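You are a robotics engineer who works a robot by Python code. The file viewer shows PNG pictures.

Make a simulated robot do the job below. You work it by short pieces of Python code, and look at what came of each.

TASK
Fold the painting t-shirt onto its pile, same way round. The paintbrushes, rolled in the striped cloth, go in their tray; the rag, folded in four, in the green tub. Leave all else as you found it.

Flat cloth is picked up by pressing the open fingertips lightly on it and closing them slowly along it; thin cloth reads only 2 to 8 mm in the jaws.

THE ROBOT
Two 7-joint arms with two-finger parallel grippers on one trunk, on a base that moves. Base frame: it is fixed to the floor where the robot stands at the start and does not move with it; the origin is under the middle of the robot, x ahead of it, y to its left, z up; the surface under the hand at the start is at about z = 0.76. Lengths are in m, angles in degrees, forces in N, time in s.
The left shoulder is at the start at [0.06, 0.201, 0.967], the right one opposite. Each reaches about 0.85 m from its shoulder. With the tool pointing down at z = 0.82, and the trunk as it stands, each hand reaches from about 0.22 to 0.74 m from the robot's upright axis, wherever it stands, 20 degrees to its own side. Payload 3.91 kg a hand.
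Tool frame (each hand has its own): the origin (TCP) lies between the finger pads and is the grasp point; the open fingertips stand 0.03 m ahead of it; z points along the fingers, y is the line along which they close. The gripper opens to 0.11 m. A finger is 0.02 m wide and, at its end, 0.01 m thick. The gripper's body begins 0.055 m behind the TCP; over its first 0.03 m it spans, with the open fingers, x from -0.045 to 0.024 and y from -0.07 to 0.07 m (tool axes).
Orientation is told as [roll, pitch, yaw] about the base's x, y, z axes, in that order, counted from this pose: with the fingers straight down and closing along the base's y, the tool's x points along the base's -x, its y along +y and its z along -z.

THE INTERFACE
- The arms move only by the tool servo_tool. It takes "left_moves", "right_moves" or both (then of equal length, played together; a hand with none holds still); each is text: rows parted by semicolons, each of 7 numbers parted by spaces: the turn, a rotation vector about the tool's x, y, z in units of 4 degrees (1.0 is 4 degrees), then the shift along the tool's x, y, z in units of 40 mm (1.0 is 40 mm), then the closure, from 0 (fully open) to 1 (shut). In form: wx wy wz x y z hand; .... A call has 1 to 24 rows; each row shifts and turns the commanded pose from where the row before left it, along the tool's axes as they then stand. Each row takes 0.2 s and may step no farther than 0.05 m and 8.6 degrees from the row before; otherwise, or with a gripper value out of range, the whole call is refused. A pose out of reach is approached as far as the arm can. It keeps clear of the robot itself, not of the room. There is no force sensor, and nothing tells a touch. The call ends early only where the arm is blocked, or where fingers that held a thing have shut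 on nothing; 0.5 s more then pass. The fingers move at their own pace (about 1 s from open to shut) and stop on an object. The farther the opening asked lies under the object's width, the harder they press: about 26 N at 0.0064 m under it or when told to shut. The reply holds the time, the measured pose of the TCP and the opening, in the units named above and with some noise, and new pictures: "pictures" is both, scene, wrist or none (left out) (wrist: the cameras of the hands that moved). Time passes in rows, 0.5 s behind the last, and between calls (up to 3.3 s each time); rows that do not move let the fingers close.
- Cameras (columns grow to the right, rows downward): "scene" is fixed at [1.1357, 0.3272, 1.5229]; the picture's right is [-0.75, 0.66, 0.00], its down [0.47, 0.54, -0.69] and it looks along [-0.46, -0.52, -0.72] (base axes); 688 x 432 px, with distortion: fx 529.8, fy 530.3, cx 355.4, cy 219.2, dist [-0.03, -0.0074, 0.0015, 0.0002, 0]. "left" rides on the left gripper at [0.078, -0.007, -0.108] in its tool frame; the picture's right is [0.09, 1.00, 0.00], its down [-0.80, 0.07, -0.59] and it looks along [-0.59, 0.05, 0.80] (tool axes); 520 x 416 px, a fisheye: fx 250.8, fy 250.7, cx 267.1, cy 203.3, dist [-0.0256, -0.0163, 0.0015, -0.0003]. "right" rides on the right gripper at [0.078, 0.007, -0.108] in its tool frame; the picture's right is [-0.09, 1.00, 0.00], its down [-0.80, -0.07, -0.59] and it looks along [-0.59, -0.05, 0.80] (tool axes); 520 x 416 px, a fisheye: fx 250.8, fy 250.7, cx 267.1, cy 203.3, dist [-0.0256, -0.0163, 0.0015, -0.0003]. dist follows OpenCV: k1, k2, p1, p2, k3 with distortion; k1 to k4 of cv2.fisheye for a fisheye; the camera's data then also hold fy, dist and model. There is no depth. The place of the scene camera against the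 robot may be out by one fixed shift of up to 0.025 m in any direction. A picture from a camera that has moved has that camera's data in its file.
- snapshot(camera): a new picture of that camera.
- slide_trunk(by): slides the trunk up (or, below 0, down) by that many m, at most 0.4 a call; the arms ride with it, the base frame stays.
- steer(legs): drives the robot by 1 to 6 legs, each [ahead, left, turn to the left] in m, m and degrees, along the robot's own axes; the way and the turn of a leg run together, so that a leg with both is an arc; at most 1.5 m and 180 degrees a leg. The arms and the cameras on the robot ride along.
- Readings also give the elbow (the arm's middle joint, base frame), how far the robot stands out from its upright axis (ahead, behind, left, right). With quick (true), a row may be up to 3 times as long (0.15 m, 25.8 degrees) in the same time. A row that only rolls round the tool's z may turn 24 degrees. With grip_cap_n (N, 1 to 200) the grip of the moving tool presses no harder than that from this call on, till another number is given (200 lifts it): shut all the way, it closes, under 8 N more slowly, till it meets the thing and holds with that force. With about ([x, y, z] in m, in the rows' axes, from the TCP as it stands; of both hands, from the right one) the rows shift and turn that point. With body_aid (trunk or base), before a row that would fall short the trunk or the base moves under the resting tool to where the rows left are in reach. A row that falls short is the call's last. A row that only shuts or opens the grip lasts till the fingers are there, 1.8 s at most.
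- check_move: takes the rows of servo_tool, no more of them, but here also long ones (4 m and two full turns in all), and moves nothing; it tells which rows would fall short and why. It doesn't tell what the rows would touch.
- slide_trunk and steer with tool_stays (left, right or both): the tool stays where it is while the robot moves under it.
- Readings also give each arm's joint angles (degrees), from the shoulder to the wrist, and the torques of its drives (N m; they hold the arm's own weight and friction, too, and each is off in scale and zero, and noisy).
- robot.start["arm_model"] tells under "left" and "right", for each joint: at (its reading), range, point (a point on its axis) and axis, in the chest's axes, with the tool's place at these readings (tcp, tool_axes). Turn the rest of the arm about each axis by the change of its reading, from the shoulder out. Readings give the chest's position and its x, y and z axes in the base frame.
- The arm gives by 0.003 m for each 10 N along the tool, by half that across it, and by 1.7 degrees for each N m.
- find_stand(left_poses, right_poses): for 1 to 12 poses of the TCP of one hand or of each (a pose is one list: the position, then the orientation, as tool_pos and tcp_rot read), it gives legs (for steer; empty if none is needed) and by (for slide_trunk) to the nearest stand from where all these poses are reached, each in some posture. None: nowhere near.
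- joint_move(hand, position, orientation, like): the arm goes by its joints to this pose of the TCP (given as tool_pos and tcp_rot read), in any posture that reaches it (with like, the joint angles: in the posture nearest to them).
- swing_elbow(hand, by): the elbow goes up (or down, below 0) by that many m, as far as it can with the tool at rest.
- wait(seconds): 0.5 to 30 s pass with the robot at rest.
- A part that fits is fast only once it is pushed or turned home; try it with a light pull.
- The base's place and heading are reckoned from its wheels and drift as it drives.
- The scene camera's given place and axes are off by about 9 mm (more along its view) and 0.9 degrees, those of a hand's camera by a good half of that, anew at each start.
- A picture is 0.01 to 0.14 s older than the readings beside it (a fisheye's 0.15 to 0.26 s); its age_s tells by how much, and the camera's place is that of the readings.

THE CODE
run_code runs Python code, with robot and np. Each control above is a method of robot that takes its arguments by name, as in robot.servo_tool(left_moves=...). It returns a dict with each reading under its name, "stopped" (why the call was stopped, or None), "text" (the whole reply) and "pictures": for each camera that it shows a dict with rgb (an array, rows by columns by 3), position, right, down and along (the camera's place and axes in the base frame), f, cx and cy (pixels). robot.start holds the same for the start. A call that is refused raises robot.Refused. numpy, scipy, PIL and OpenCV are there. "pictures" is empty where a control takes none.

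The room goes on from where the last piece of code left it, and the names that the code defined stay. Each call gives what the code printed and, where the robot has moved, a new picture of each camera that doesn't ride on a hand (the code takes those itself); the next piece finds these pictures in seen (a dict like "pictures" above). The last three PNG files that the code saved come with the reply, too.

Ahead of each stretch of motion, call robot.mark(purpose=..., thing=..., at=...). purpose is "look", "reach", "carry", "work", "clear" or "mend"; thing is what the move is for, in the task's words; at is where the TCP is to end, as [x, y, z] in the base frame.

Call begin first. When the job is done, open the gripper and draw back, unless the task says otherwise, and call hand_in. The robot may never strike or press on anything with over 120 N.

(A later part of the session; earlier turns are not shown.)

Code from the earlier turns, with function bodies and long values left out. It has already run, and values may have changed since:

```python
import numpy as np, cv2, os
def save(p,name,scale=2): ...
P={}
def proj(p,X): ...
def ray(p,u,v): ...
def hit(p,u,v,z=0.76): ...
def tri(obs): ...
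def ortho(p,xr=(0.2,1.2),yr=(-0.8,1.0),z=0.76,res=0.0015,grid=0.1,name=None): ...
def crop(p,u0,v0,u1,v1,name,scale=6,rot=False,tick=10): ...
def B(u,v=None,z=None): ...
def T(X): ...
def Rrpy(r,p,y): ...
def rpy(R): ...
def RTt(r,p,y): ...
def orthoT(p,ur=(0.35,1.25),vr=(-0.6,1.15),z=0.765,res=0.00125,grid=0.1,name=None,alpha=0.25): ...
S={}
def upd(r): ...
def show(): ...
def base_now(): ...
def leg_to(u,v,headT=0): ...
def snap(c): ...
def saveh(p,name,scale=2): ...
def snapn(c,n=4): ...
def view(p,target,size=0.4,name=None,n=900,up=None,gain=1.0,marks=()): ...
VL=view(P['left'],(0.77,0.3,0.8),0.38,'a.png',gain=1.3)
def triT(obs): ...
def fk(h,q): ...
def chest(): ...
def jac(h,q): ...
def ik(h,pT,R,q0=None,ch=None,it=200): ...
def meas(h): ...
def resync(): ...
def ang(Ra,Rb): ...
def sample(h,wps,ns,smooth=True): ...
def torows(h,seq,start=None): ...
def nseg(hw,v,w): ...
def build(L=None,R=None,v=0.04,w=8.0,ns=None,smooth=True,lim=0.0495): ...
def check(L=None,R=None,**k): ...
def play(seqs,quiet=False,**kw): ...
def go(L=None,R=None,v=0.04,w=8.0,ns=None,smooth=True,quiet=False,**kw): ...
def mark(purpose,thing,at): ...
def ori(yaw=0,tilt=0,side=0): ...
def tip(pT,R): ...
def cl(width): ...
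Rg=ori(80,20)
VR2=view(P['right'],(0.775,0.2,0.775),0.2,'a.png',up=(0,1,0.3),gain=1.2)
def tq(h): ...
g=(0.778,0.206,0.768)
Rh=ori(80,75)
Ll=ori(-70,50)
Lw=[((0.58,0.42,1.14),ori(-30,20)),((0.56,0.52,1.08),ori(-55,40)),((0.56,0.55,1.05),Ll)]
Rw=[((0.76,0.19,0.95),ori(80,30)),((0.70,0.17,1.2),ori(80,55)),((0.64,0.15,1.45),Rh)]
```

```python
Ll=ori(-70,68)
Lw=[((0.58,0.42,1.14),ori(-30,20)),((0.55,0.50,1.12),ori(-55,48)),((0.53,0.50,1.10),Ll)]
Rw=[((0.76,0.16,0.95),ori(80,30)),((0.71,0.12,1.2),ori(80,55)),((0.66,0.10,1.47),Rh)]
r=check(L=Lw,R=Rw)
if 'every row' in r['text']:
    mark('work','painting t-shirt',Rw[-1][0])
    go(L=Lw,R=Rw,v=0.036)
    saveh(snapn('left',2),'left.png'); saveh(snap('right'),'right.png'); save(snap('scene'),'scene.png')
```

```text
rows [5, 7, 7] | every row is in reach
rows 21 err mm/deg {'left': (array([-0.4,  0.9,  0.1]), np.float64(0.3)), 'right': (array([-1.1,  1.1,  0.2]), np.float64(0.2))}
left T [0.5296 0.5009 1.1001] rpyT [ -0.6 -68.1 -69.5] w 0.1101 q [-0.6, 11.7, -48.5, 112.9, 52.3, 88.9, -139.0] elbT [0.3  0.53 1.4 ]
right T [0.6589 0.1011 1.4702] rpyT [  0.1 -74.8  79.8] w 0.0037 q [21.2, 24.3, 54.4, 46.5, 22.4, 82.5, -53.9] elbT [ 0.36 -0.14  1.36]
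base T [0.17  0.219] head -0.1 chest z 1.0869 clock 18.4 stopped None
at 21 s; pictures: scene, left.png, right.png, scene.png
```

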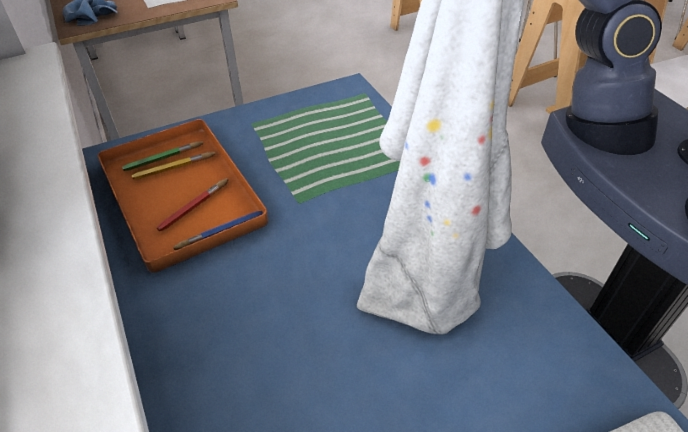

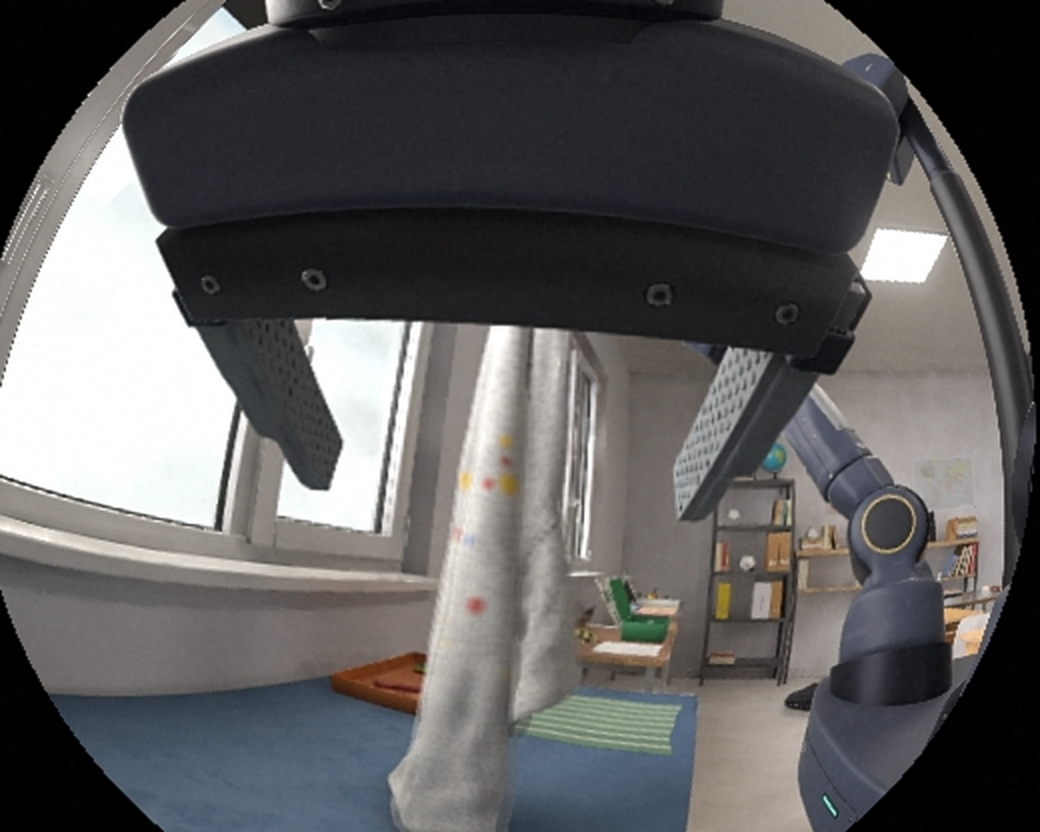

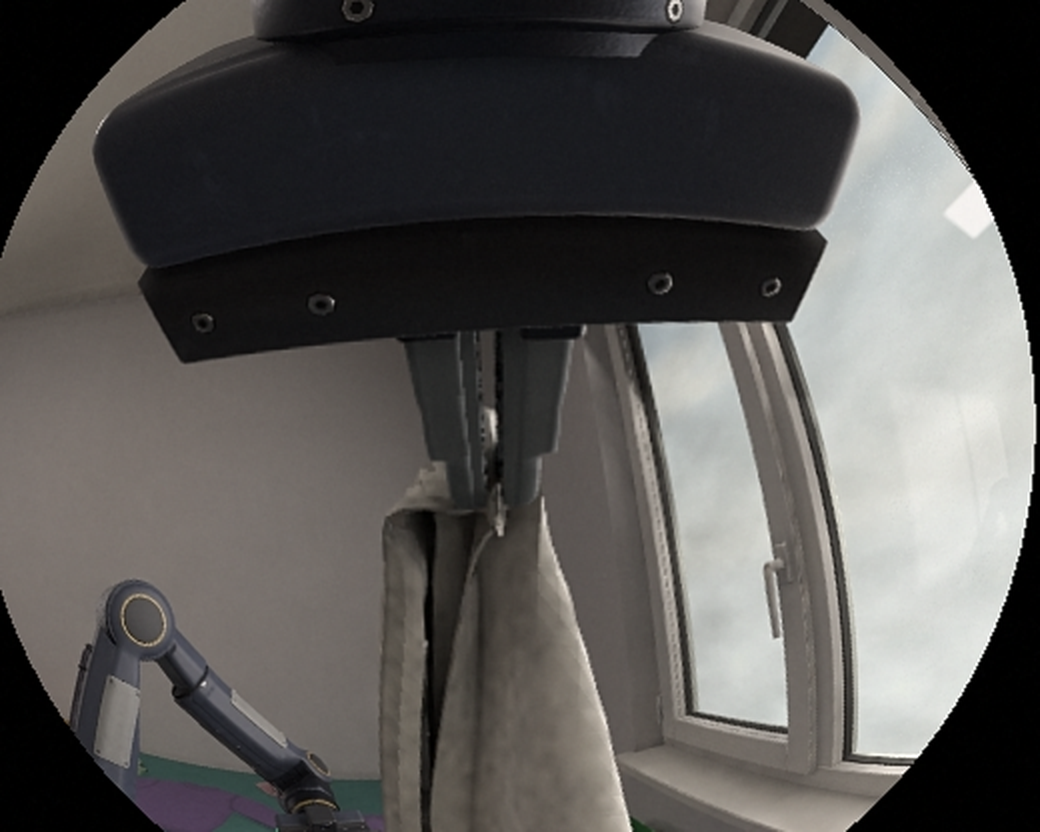

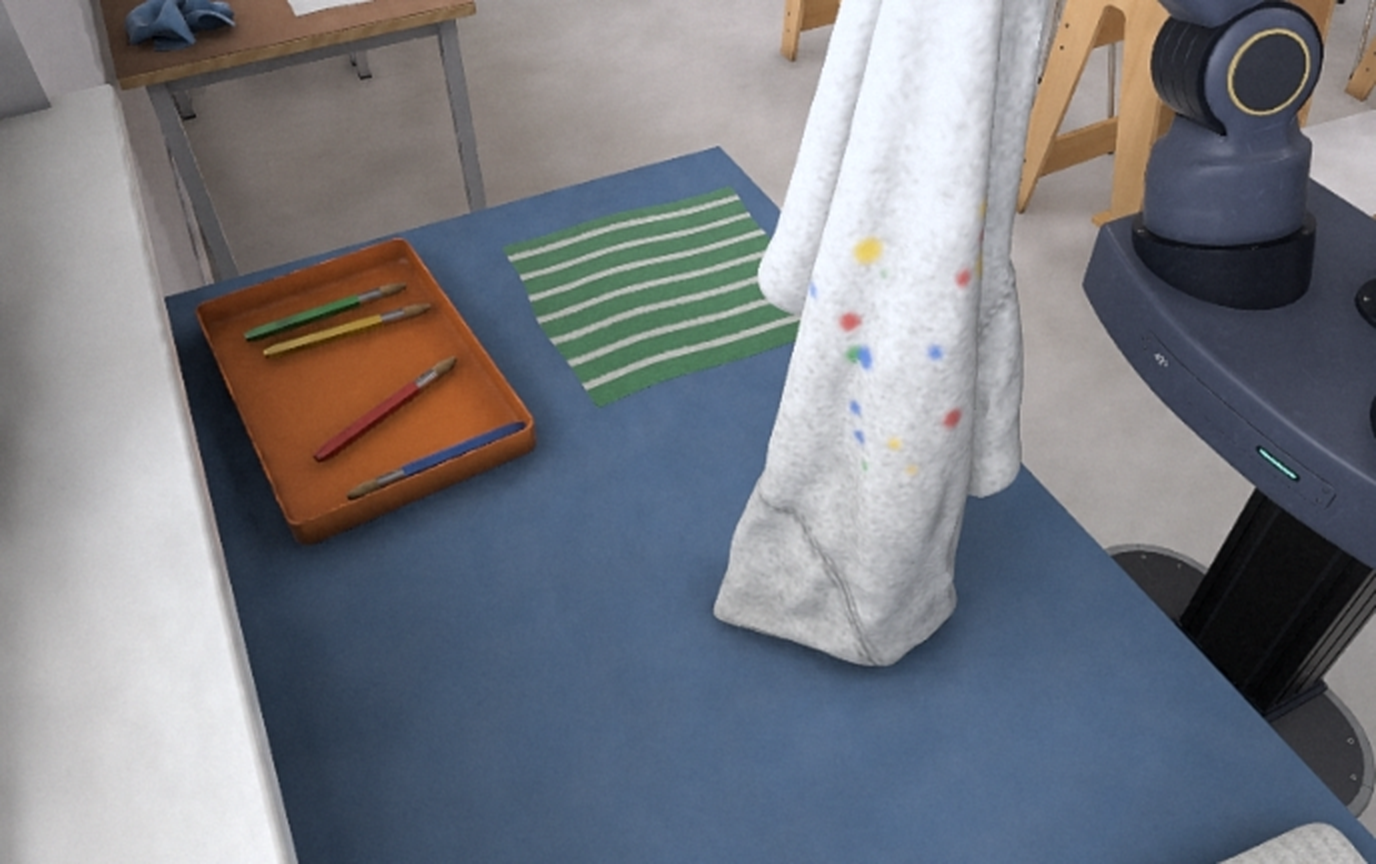

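```python
snapn('scene',3); snapn('left',3); snapn('right',2); P2=dict(P)
VS=view(P['scene'],(0.66,0.12,0.98),0.5,'a.png',up=(0,0,1),n=1000,gain=1.0)
VL=view(P['left'],(0.66,0.12,1.03),0.6,'b.png',up=(0,0,1),n=1000,gain=1.3)
VR=view(P['right'],(0.665,0.14,1.42),0.2,'c.png',up=(0,0,1),n=900,gain=1.5)
```

```text
at 23 s; pictures: a.png, b.png, c.png
```

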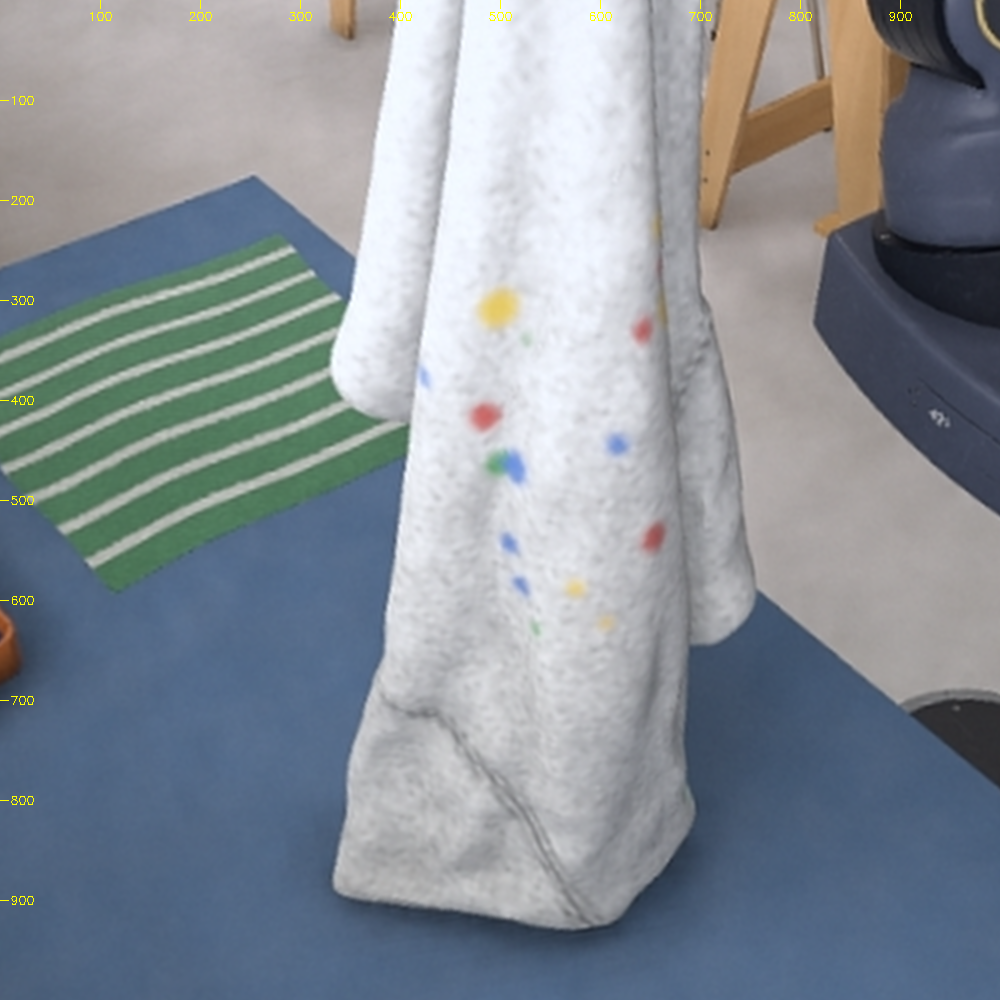

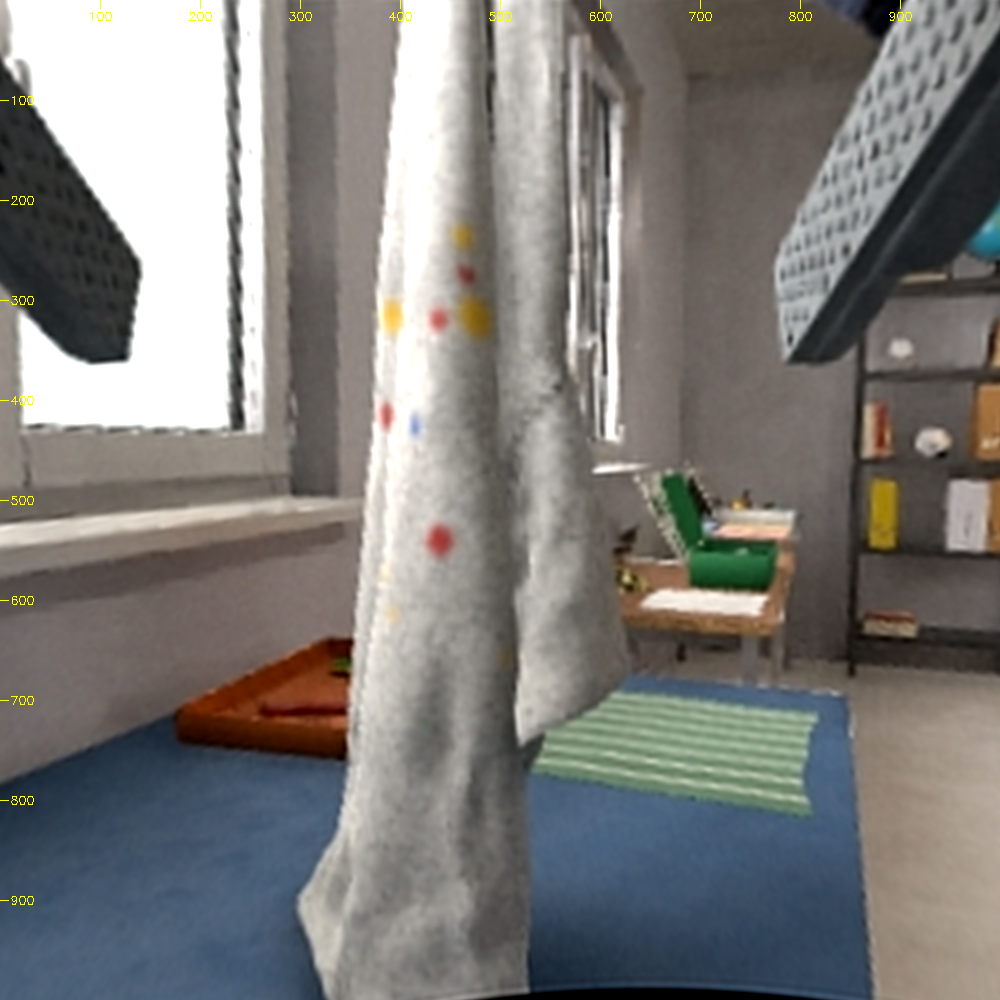

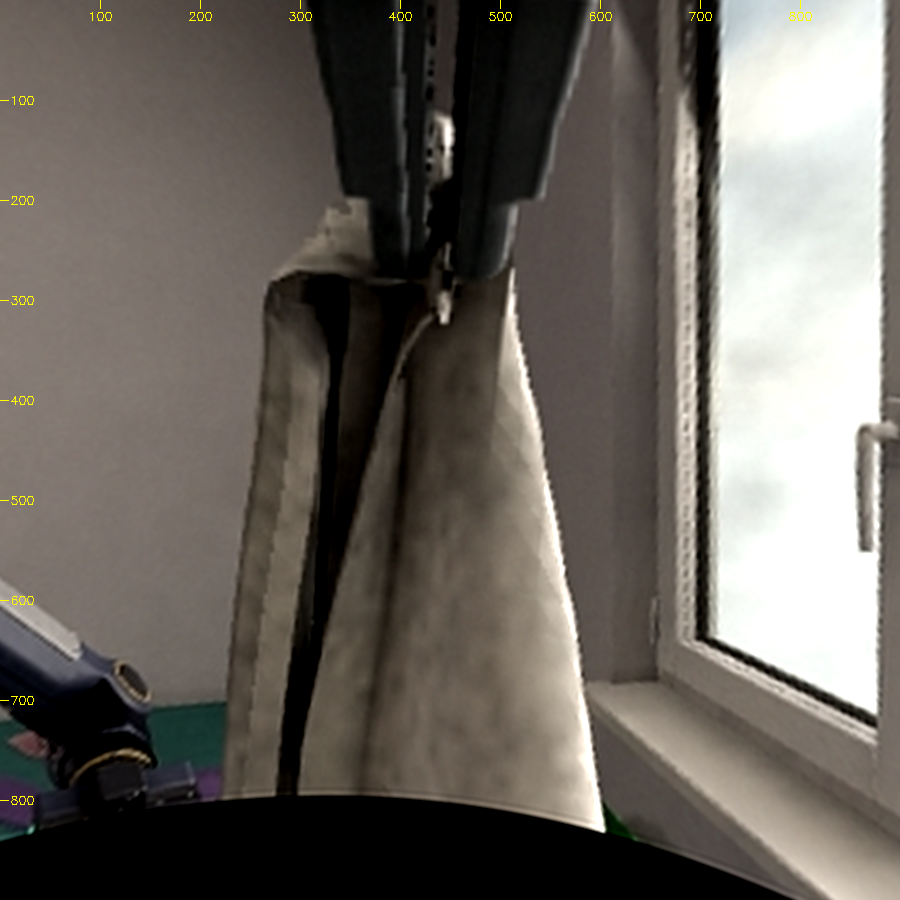

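```python
pairs=[((497,308),(392,316)),((643,330),(438,318)),((485,416),(386,414)),((617,444),(415,425)),((654,537),(440,540)),((575,588),(386,572)),((605,623),(392,613)),((755,595),(627,665)),((700,643),(520,740)),((335,885),(300,905))]
for a,b in pairs: print(triT([(VS,*a),(VL,*b)]))
print('shoulder',T(hit(VS,590,925,0.77)))
Rw=[((0.68,0.12,1.55),ori(50,80)),((0.72,0.16,1.59),ori(-15,85))]
Lw=[((0.51,0.48,1.11),ori(-62,70)),((0.47,0.44,1.13),ori(-50,72))]
r=check(L=Lw,R=Rw,w=7)
print(ik('right',*Rw[-1]),ik('left',*Lw[-1]))
if 'every row' in r['text']:
    mark('work','painting t-shirt',Rw[-1][0])
    go(L=Lw,R=Rw,w=7)
    saveh(snapn('left',2),'left.png'); save(snap('scene'),'scene.png')
    VL=view(P['left'],(0.70,0.16,1.1),0.6,'b.png',up=(0,0,1),n=1000,gain=1.3)
```

```text
(array([0.702 , 0.1704, 1.1383]), array([0.0049, 0.0049]))
(array([0.6573, 0.2092, 1.1304]), array([0.0047, 0.0047]))
(array([0.707 , 0.1692, 1.084 ]), array([0.0045, 0.0045]))
(array([0.669 , 0.2114, 1.0773]), array([0.0047, 0.0047]))
(array([0.6515, 0.2212, 1.0206]), array([0.0043, 0.0043]))
(array([0.687 , 0.2101, 1.0011]), array([0.0041, 0.0041]))
(array([0.6779, 0.2218, 0.9823]), array([0.004, 0.004]))
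(array([0.5701, 0.2187, 0.9531]), array([0.0119, 0.0119]))
(array([0.611 , 0.2199, 0.924 ]), array([0.0035, 0.0035]))
(array([0.7866, 0.1378, 0.769 ]), array([0.0065, 0.0065]))
shoulder [0.68712462 0.23587506 0.77      ]
rows [5, 10] | every row is in reach
(array([-43.2,  34.1,  23.9,  30.3, -96.8,  74.1,  42.5]), 0.0002) (array([  -3.7,  -23.4,  -39. ,  138.9,   51.3,   57.3, -121.4]), 0.0002)
rows 15 err mm/deg {'left': (array([-0.8,  0.8,  0.2]), np.float64(0.3)), 'right': (array([-1.3,  2.2,  0.3]), np.float64(0.4))}
left T [0.4692 0.4408 1.1302] rpyT [  0.3 -72.1 -50.5] w 0.1101 q [-3.7, -23.6, -39.2, 138.9, 50.9, 57.7, -121.4] elbT [0.1  0.53 1.38]
right T [0.7187 0.1622 1.5903] rpyT [ -2.1 -84.9 -12.6] w 0.003 q [-48.7, 33.2, 8.2, 30.2, -85.2, 71.1, 42.1] elbT [0.35 0.05 1.4 ]
base T [0.17  0.219] head -0.1 chest z 1.0873 clock 27.1 stopped None
at 29 s; pictures: scene, left.png, scene.png, b.png
```

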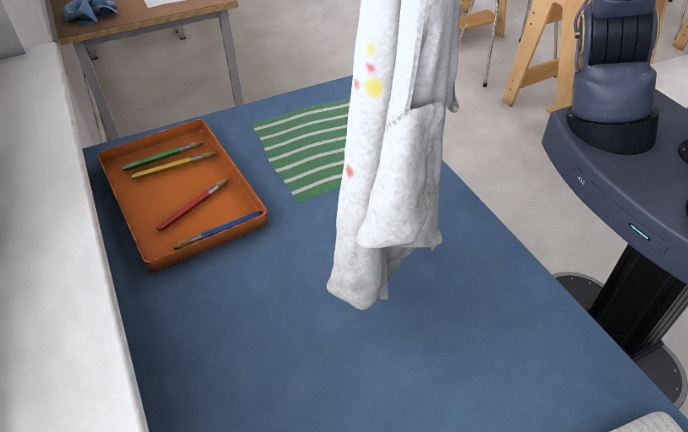

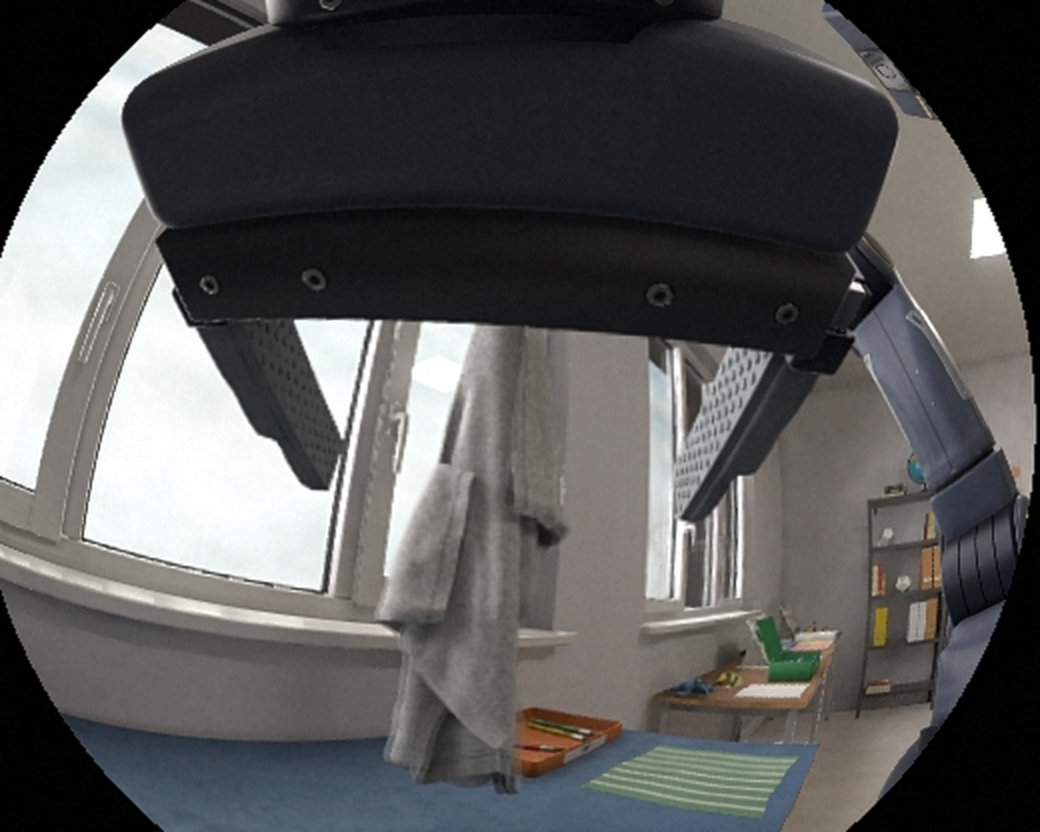

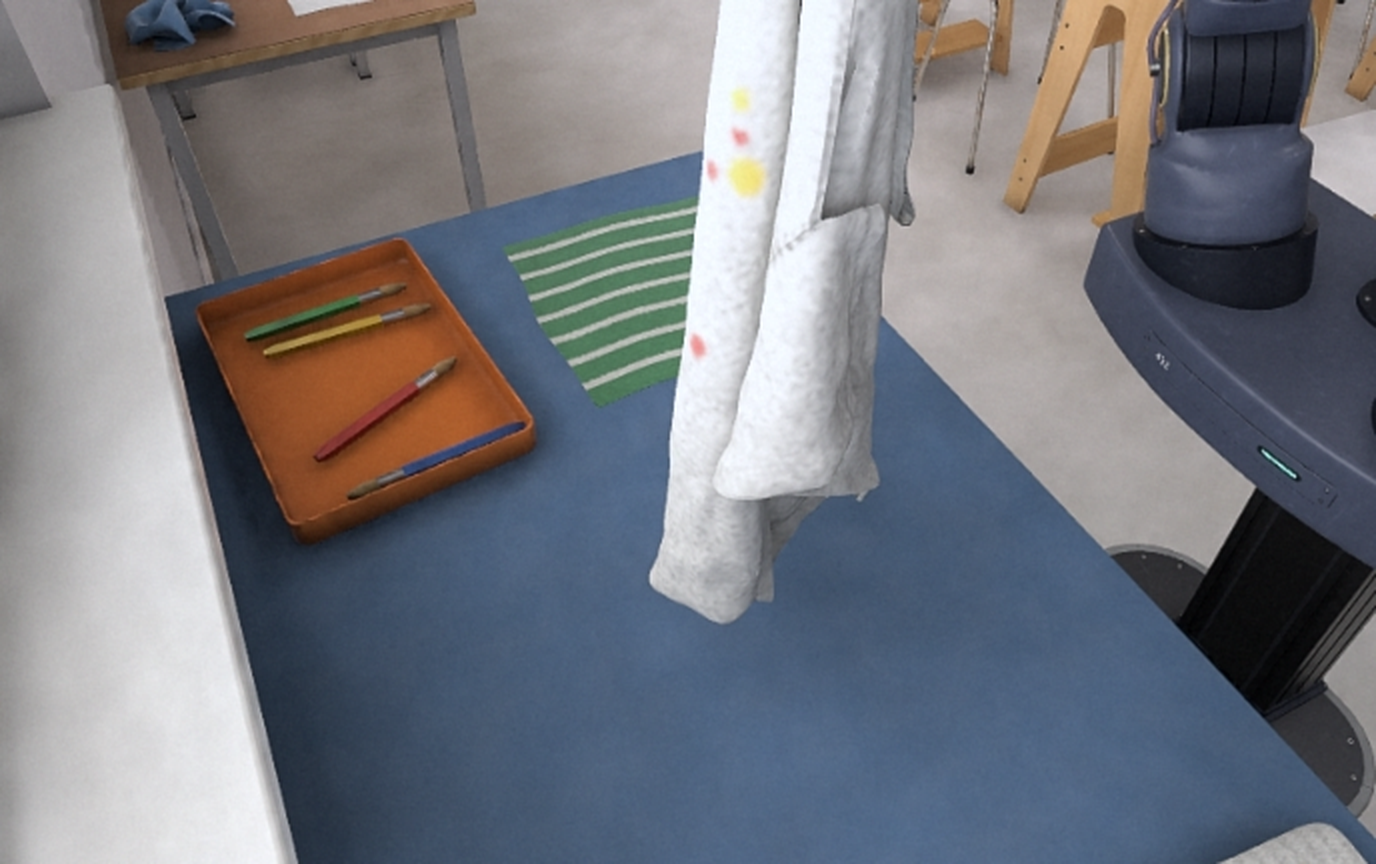

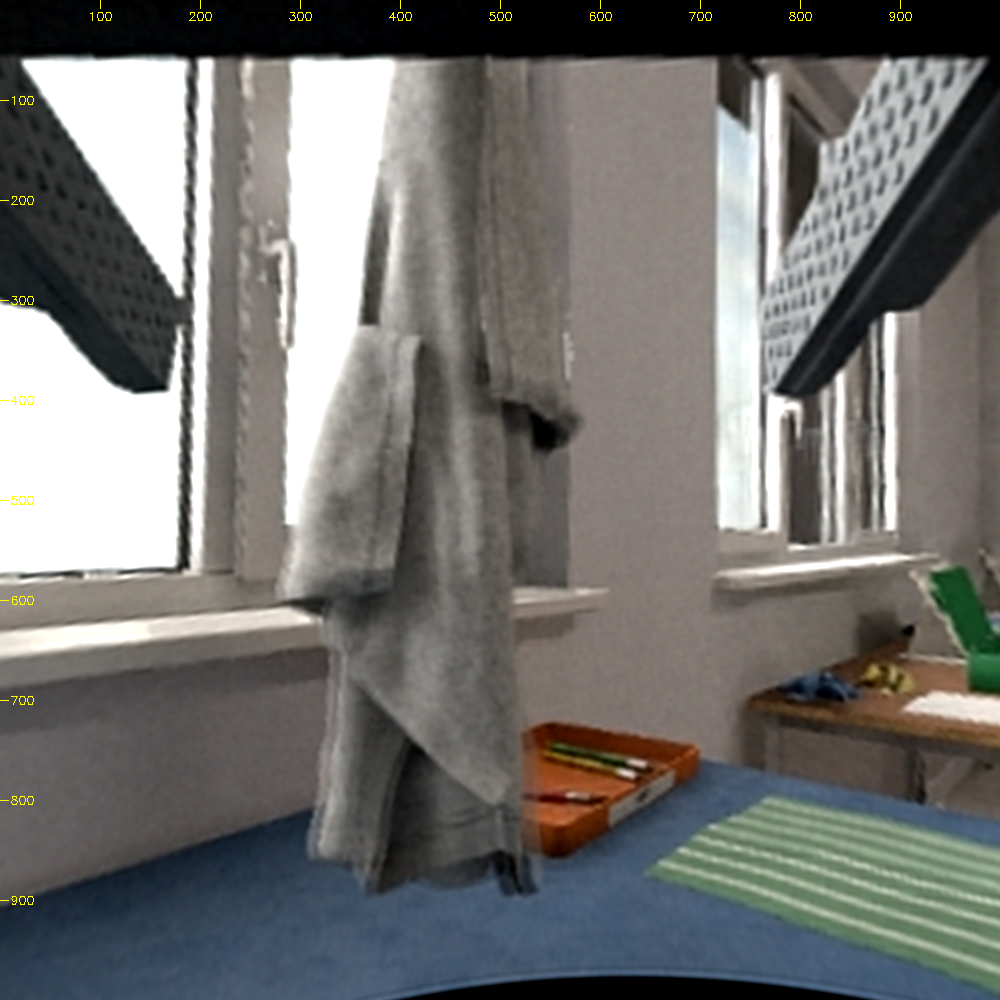

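```python
snapn('scene',2); snapn('left',3); snapn('right',1)
VS=view(P['scene'],(0.66,0.15,1.17),0.3,'a.png',up=(0,0,1),n=900,gain=1.0)
VL=view(P['left'],(0.66,0.15,1.17),0.3,'b.png',up=(0,0,1),n=900,gain=1.6)
saveh(P['right'],'c.png')
```

```text
at 29 s; pictures: a.png, b.png, c.png
```

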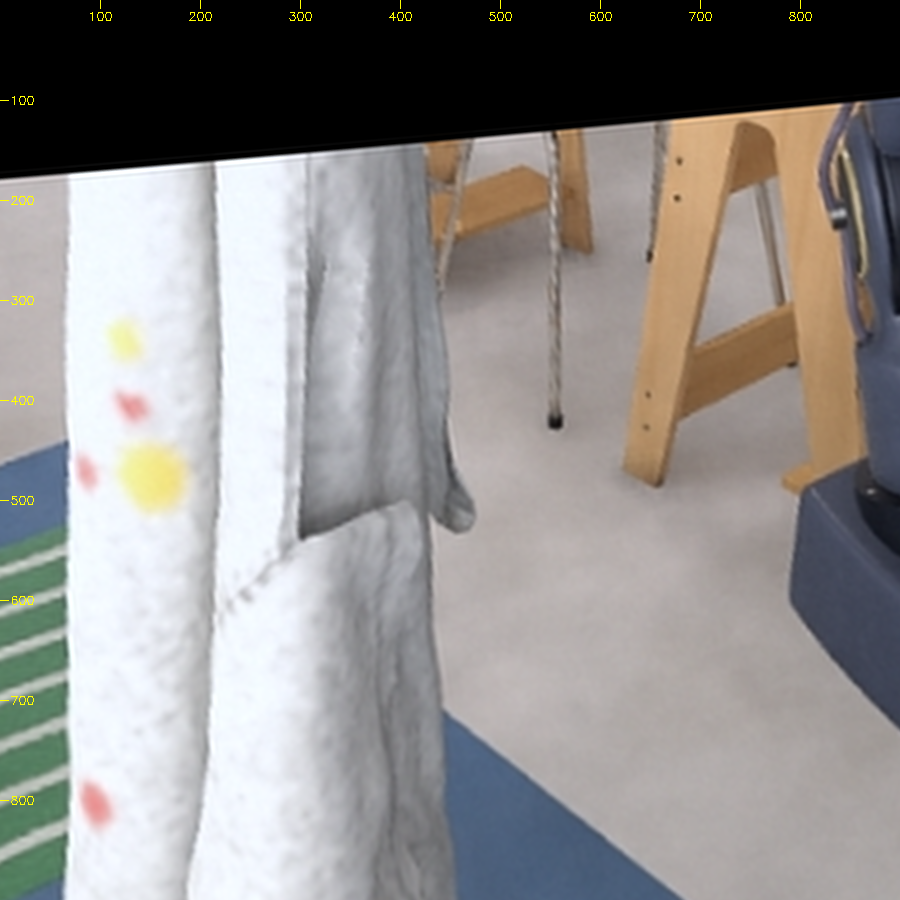

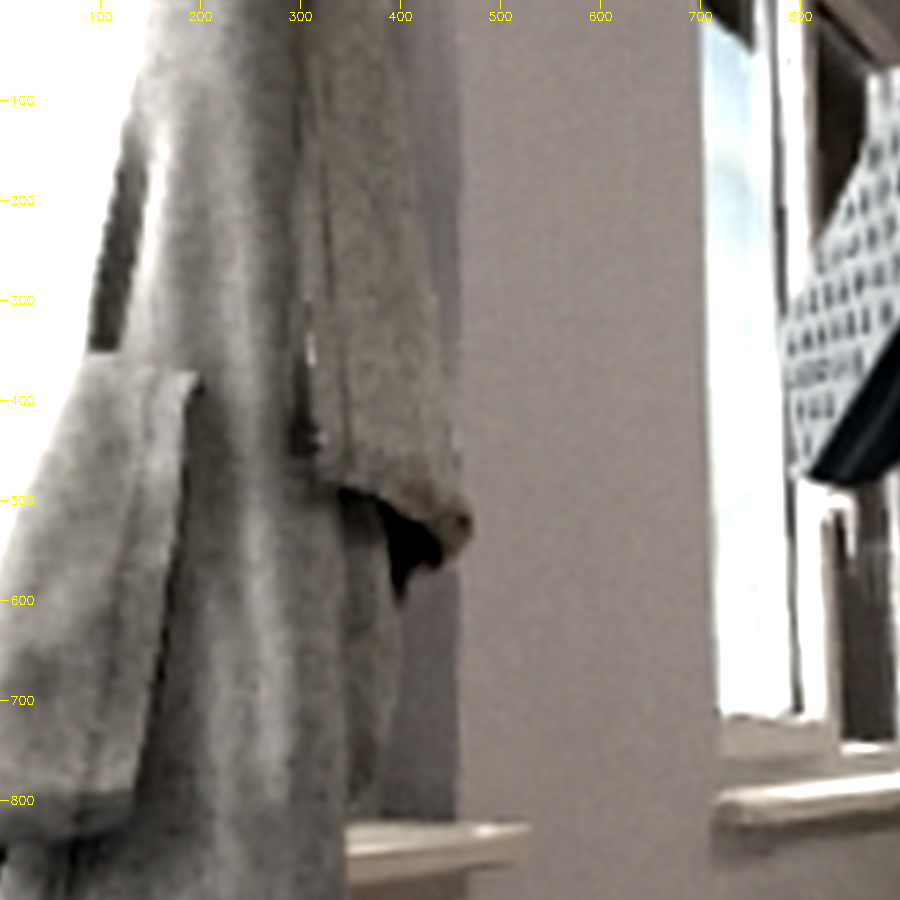

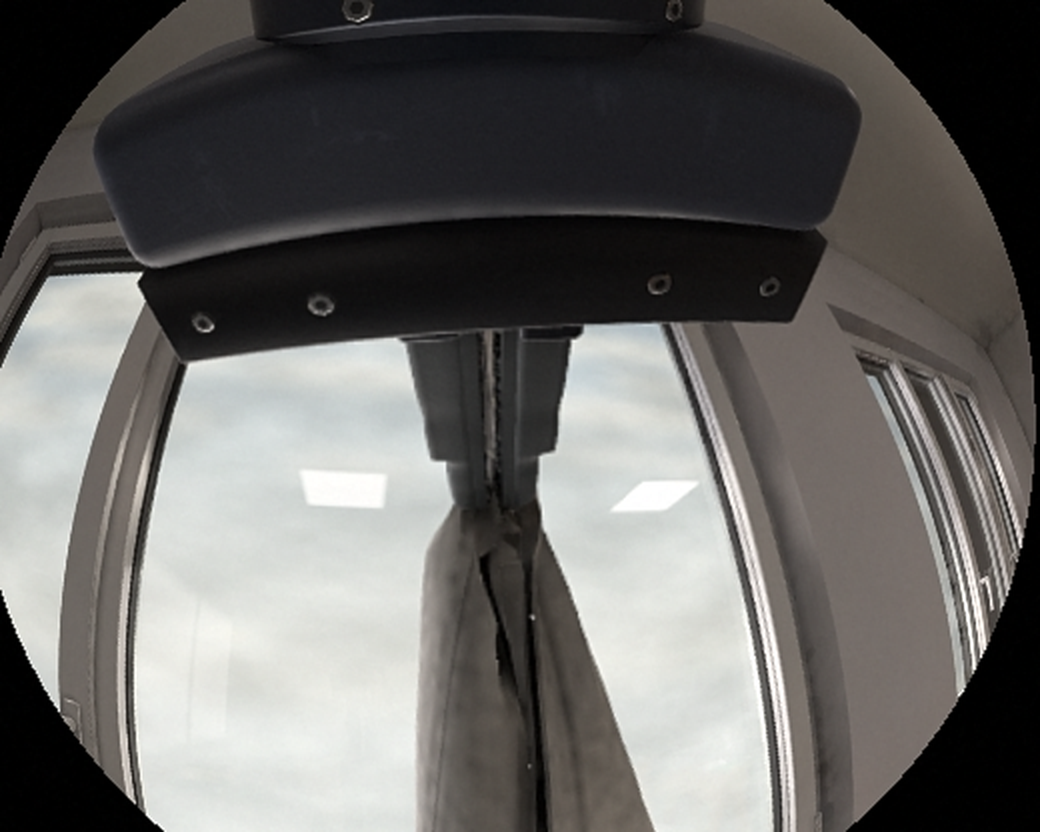

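```python
print(triT([(VS,468,520),(VL,465,528)]), triT([(VS,400,503),(VL,195,378)]))
print('cam',T(P['left']['position']))
for d in (0.40,0.43,0.46,0.49,0.52):
    X=P['left']['position']+d*ray(VL,322,478); print(d,np.round(T(X),3),np.round(proj(VS,X)))
r=robot.snapshot(camera='right'); print(r['text'][:600])
VR=view(r['pictures']['right'],(0.745,0.155,1.56),0.12,'c.png',up=(0,0,1),n=900,gain=1.8)
show()
```

```text
(array([0.6534, 0.1522, 1.142 ]), array([0.0014, 0.0014])) (array([0.723 , 0.2031, 1.1967]), array([0.0043, 0.0043]))
cam [0.38333102 0.53394854 1.089     ]
0.4 [0.642 0.235 1.149] [663. 599.]
0.43 [0.662 0.213 1.153] [570. 578.]
0.46 [0.681 0.19  1.158] [478. 557.]
0.49 [0.701 0.168 1.162] [386. 536.]
0.52 [0.72  0.145 1.166] [295. 515.]
taken
left T [0.4692 0.4408 1.1302] rpyT [  0.3 -72.1 -50.5] w 0.1101 q [-3.7, -23.6, -39.2, 138.9, 50.9, 57.7, -121.4] elbT [0.1  0.53 1.38]
right T [0.7187 0.1622 1.5903] rpyT [ -2.1 -84.9 -12.6] w 0.003 q [-48.7, 33.2, 8.2, 30.2, -85.2, 71.1, 42.1] elbT [0.35 0.05 1.4 ]
base T [0.17  0.219] head -0.1 chest z 1.0873 clock 27.1 stopped None
at 29 s; pictures: c.png
```

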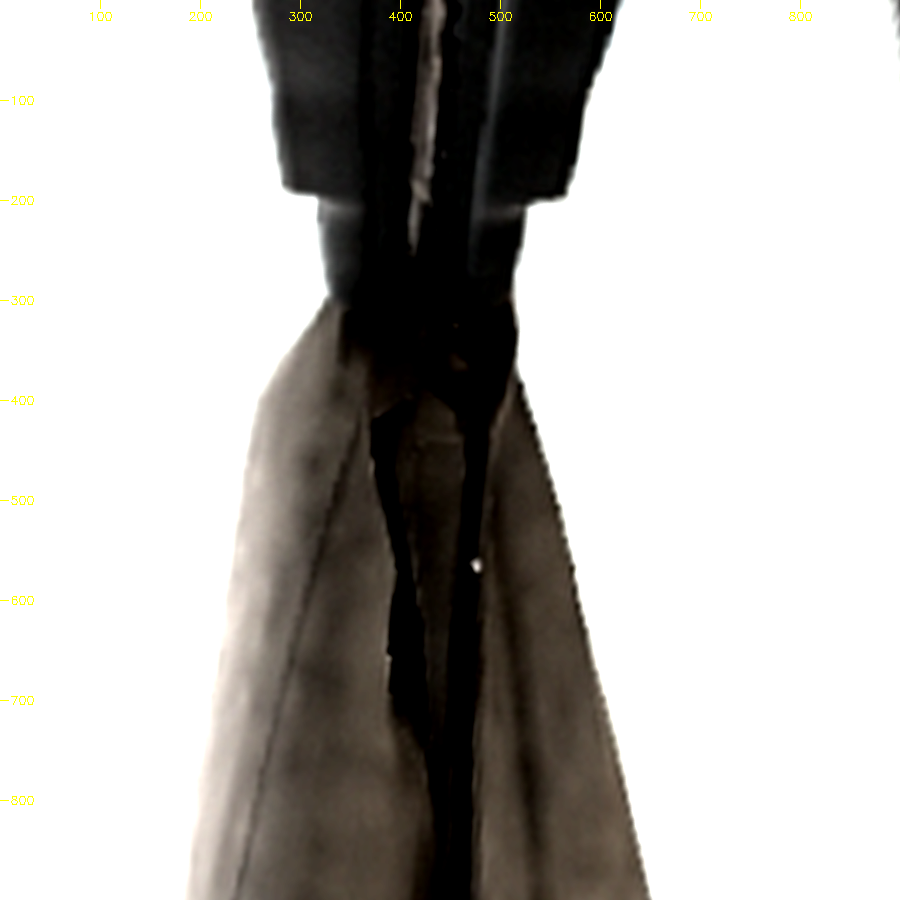

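```python
Rr=ori(50,72); Rl=ori(-75,85)
tipR=np.array([0.69,0.21,1.55])
Rw=[(tip((0.73,0.18,1.57),ori(15,78)),ori(15,78)),(tip(tipR,Rr),Rr)]
dl=T(Rl[:,2])
preL=tipR+[0,0,-0.034]-0.085*dl
Lw=[((0.56,0.42,1.34),ori(-62,80),cl(0.095)),(tip(preL,Rl),Rl,cl(0.08))]
r=check(L=Lw,R=Rw,w=7)
print(ik('right',*Rw[-1][:2]),ik('left',*Lw[-1][:2]))
if 'every row' in r['text']:
    mark('reach','painting t-shirt',tip(tipR+[0,0,-0.034]+0.012*dl,Rl))
    go(L=Lw,R=Rw,w=7)
    saveh(snapn('left',2),'left.png'); saveh(snapn('right',2),'right.png')
```

```text
rows [6, 6] | every row is in reach
(array([-14.6,  23.3,  41.1,  34.1, -17.4,  69.1, -16.4]), 0.0001) (array([-16.4,  18.2, -11.1,  45.3,  61.1,  81.6, -61.1]), 0.0001)
rows 12 err mm/deg {'left': (array([-0. , -0.1, -0.3]), np.float64(0.2)), 'right': (array([-1.3,  1.2,  0.3]), np.float64(0.2))}
left T [0.6603 0.3206 1.5257] rpyT [  1.5 -85.  -76.7] w 0.08 q [-18.5, 18.0, -14.9, 45.4, 62.9, 82.7, -61.6] elbT [0.33 0.5  1.4 ]
right T [0.6703 0.1893 1.5596] rpyT [ -0.3 -71.9  50.2] w 0.003 q [-13.9, 23.7, 45.6, 34.1, -21.6, 69.7, -14.8] elbT [ 0.36 -0.06  1.39]
base T [0.17  0.219] head -0.1 chest z 1.0867 clock 32.9 stopped None
at 35 s; pictures: scene, left.png, right.png
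```

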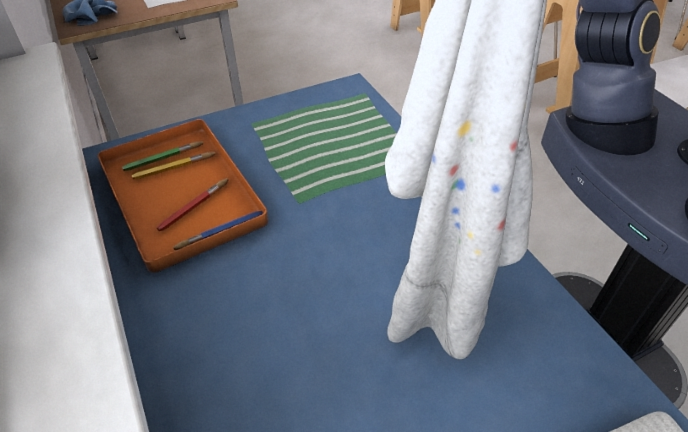

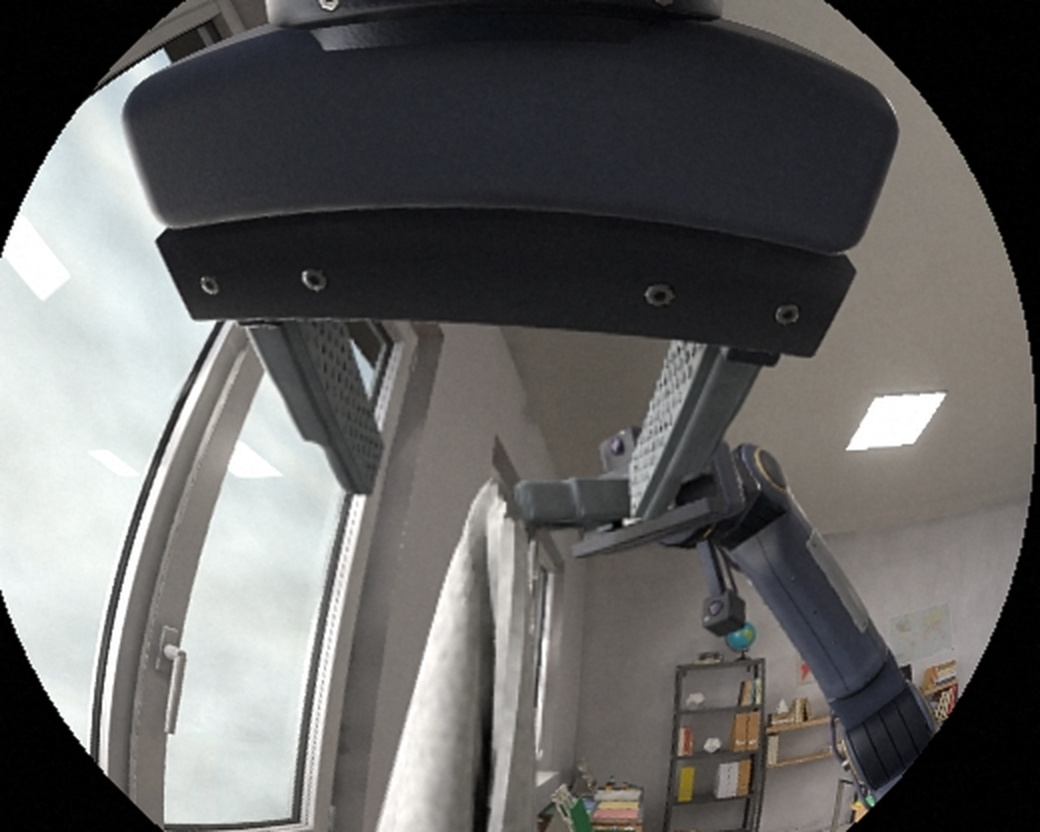

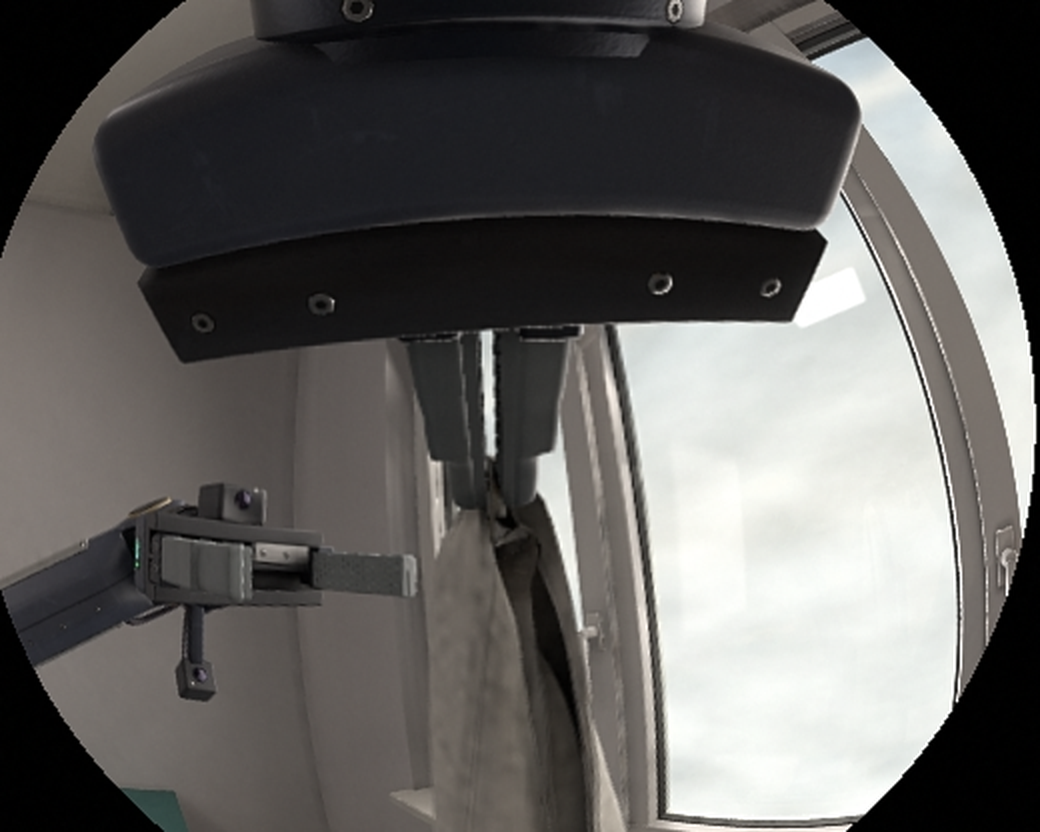

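```python
cands=[(0.69,0.21,1.55),(0.69,0.21,1.518),(0.695,0.215,1.50)]
VL=view(P['left'],(0.69,0.21,1.52),0.16,'a.png',up=(0,0,1),n=800,gain=1.0,marks=cands)
VR=view(P['right'],(0.69,0.21,1.52),0.16,'b.png',up=(0,0,1),n=800,gain=1.0,marks=cands)
```

```text
at 35 s; pictures: a.png, b.png
```

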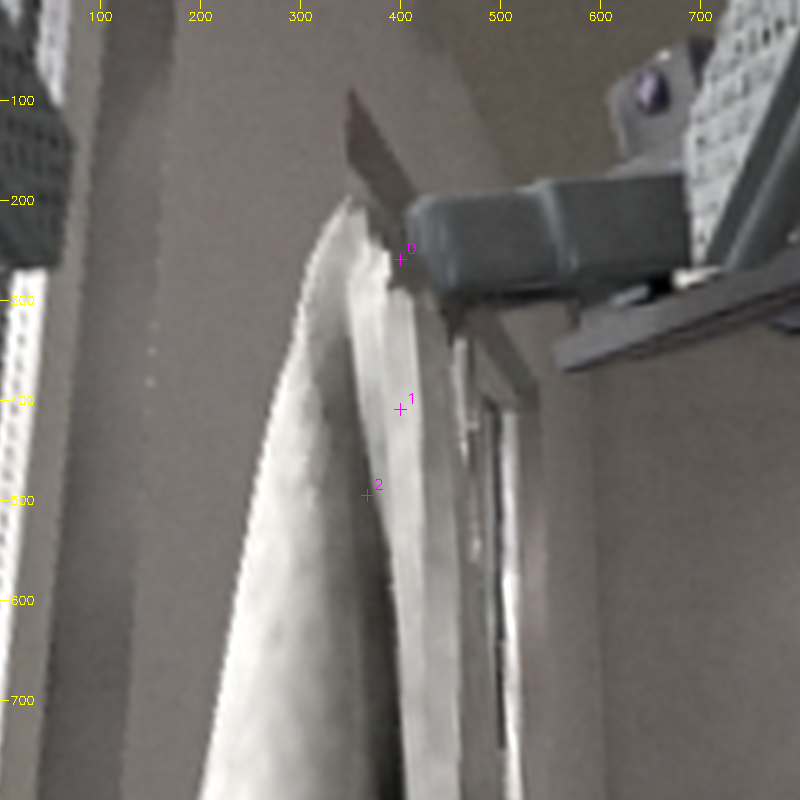

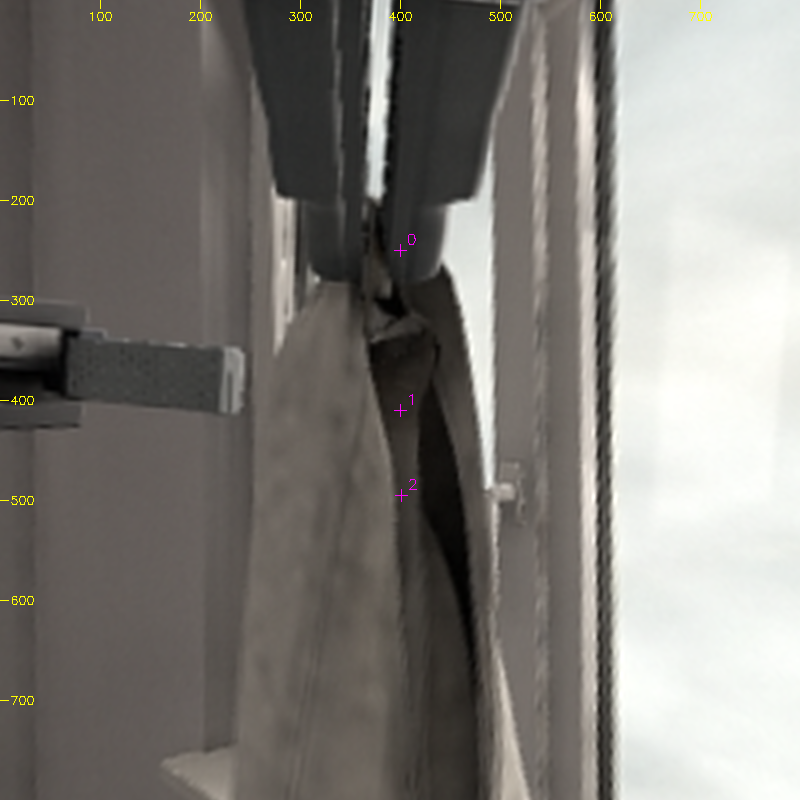

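```python
go(L=[((0.696,0.213,1.521),Rl),(None,None,1.0)],v=0.03,ns=[4,5],smooth=False)
saveh(snap('left'),'left.png'); saveh(snap('right'),'right.png')
```

```text
rows 9 err mm/deg {'left': (array([-3.8, -0.6,  0. ]), np.float64(0.6))}
left T [0.6922 0.2124 1.521 ] rpyT [  1.3 -85.1 -76.9] w 0.0077 q [-27.6, 27.0, -12.2, 40.7, 58.2, 71.3, -58.7] elbT [0.37 0.46 1.39]
right T [0.6742 0.188  1.5595] rpyT [ -2.1 -72.3  51.5] w 0.0034 q [-13.7, 23.7, 45.5, 34.3, -21.9, 68.8, -15.2] elbT [ 0.36 -0.06  1.39]
base T [0.17  0.219] head -0.1 chest z 1.0867 clock 39.3 stopped None
at 40 s; pictures: scene, left.png, right.png
```

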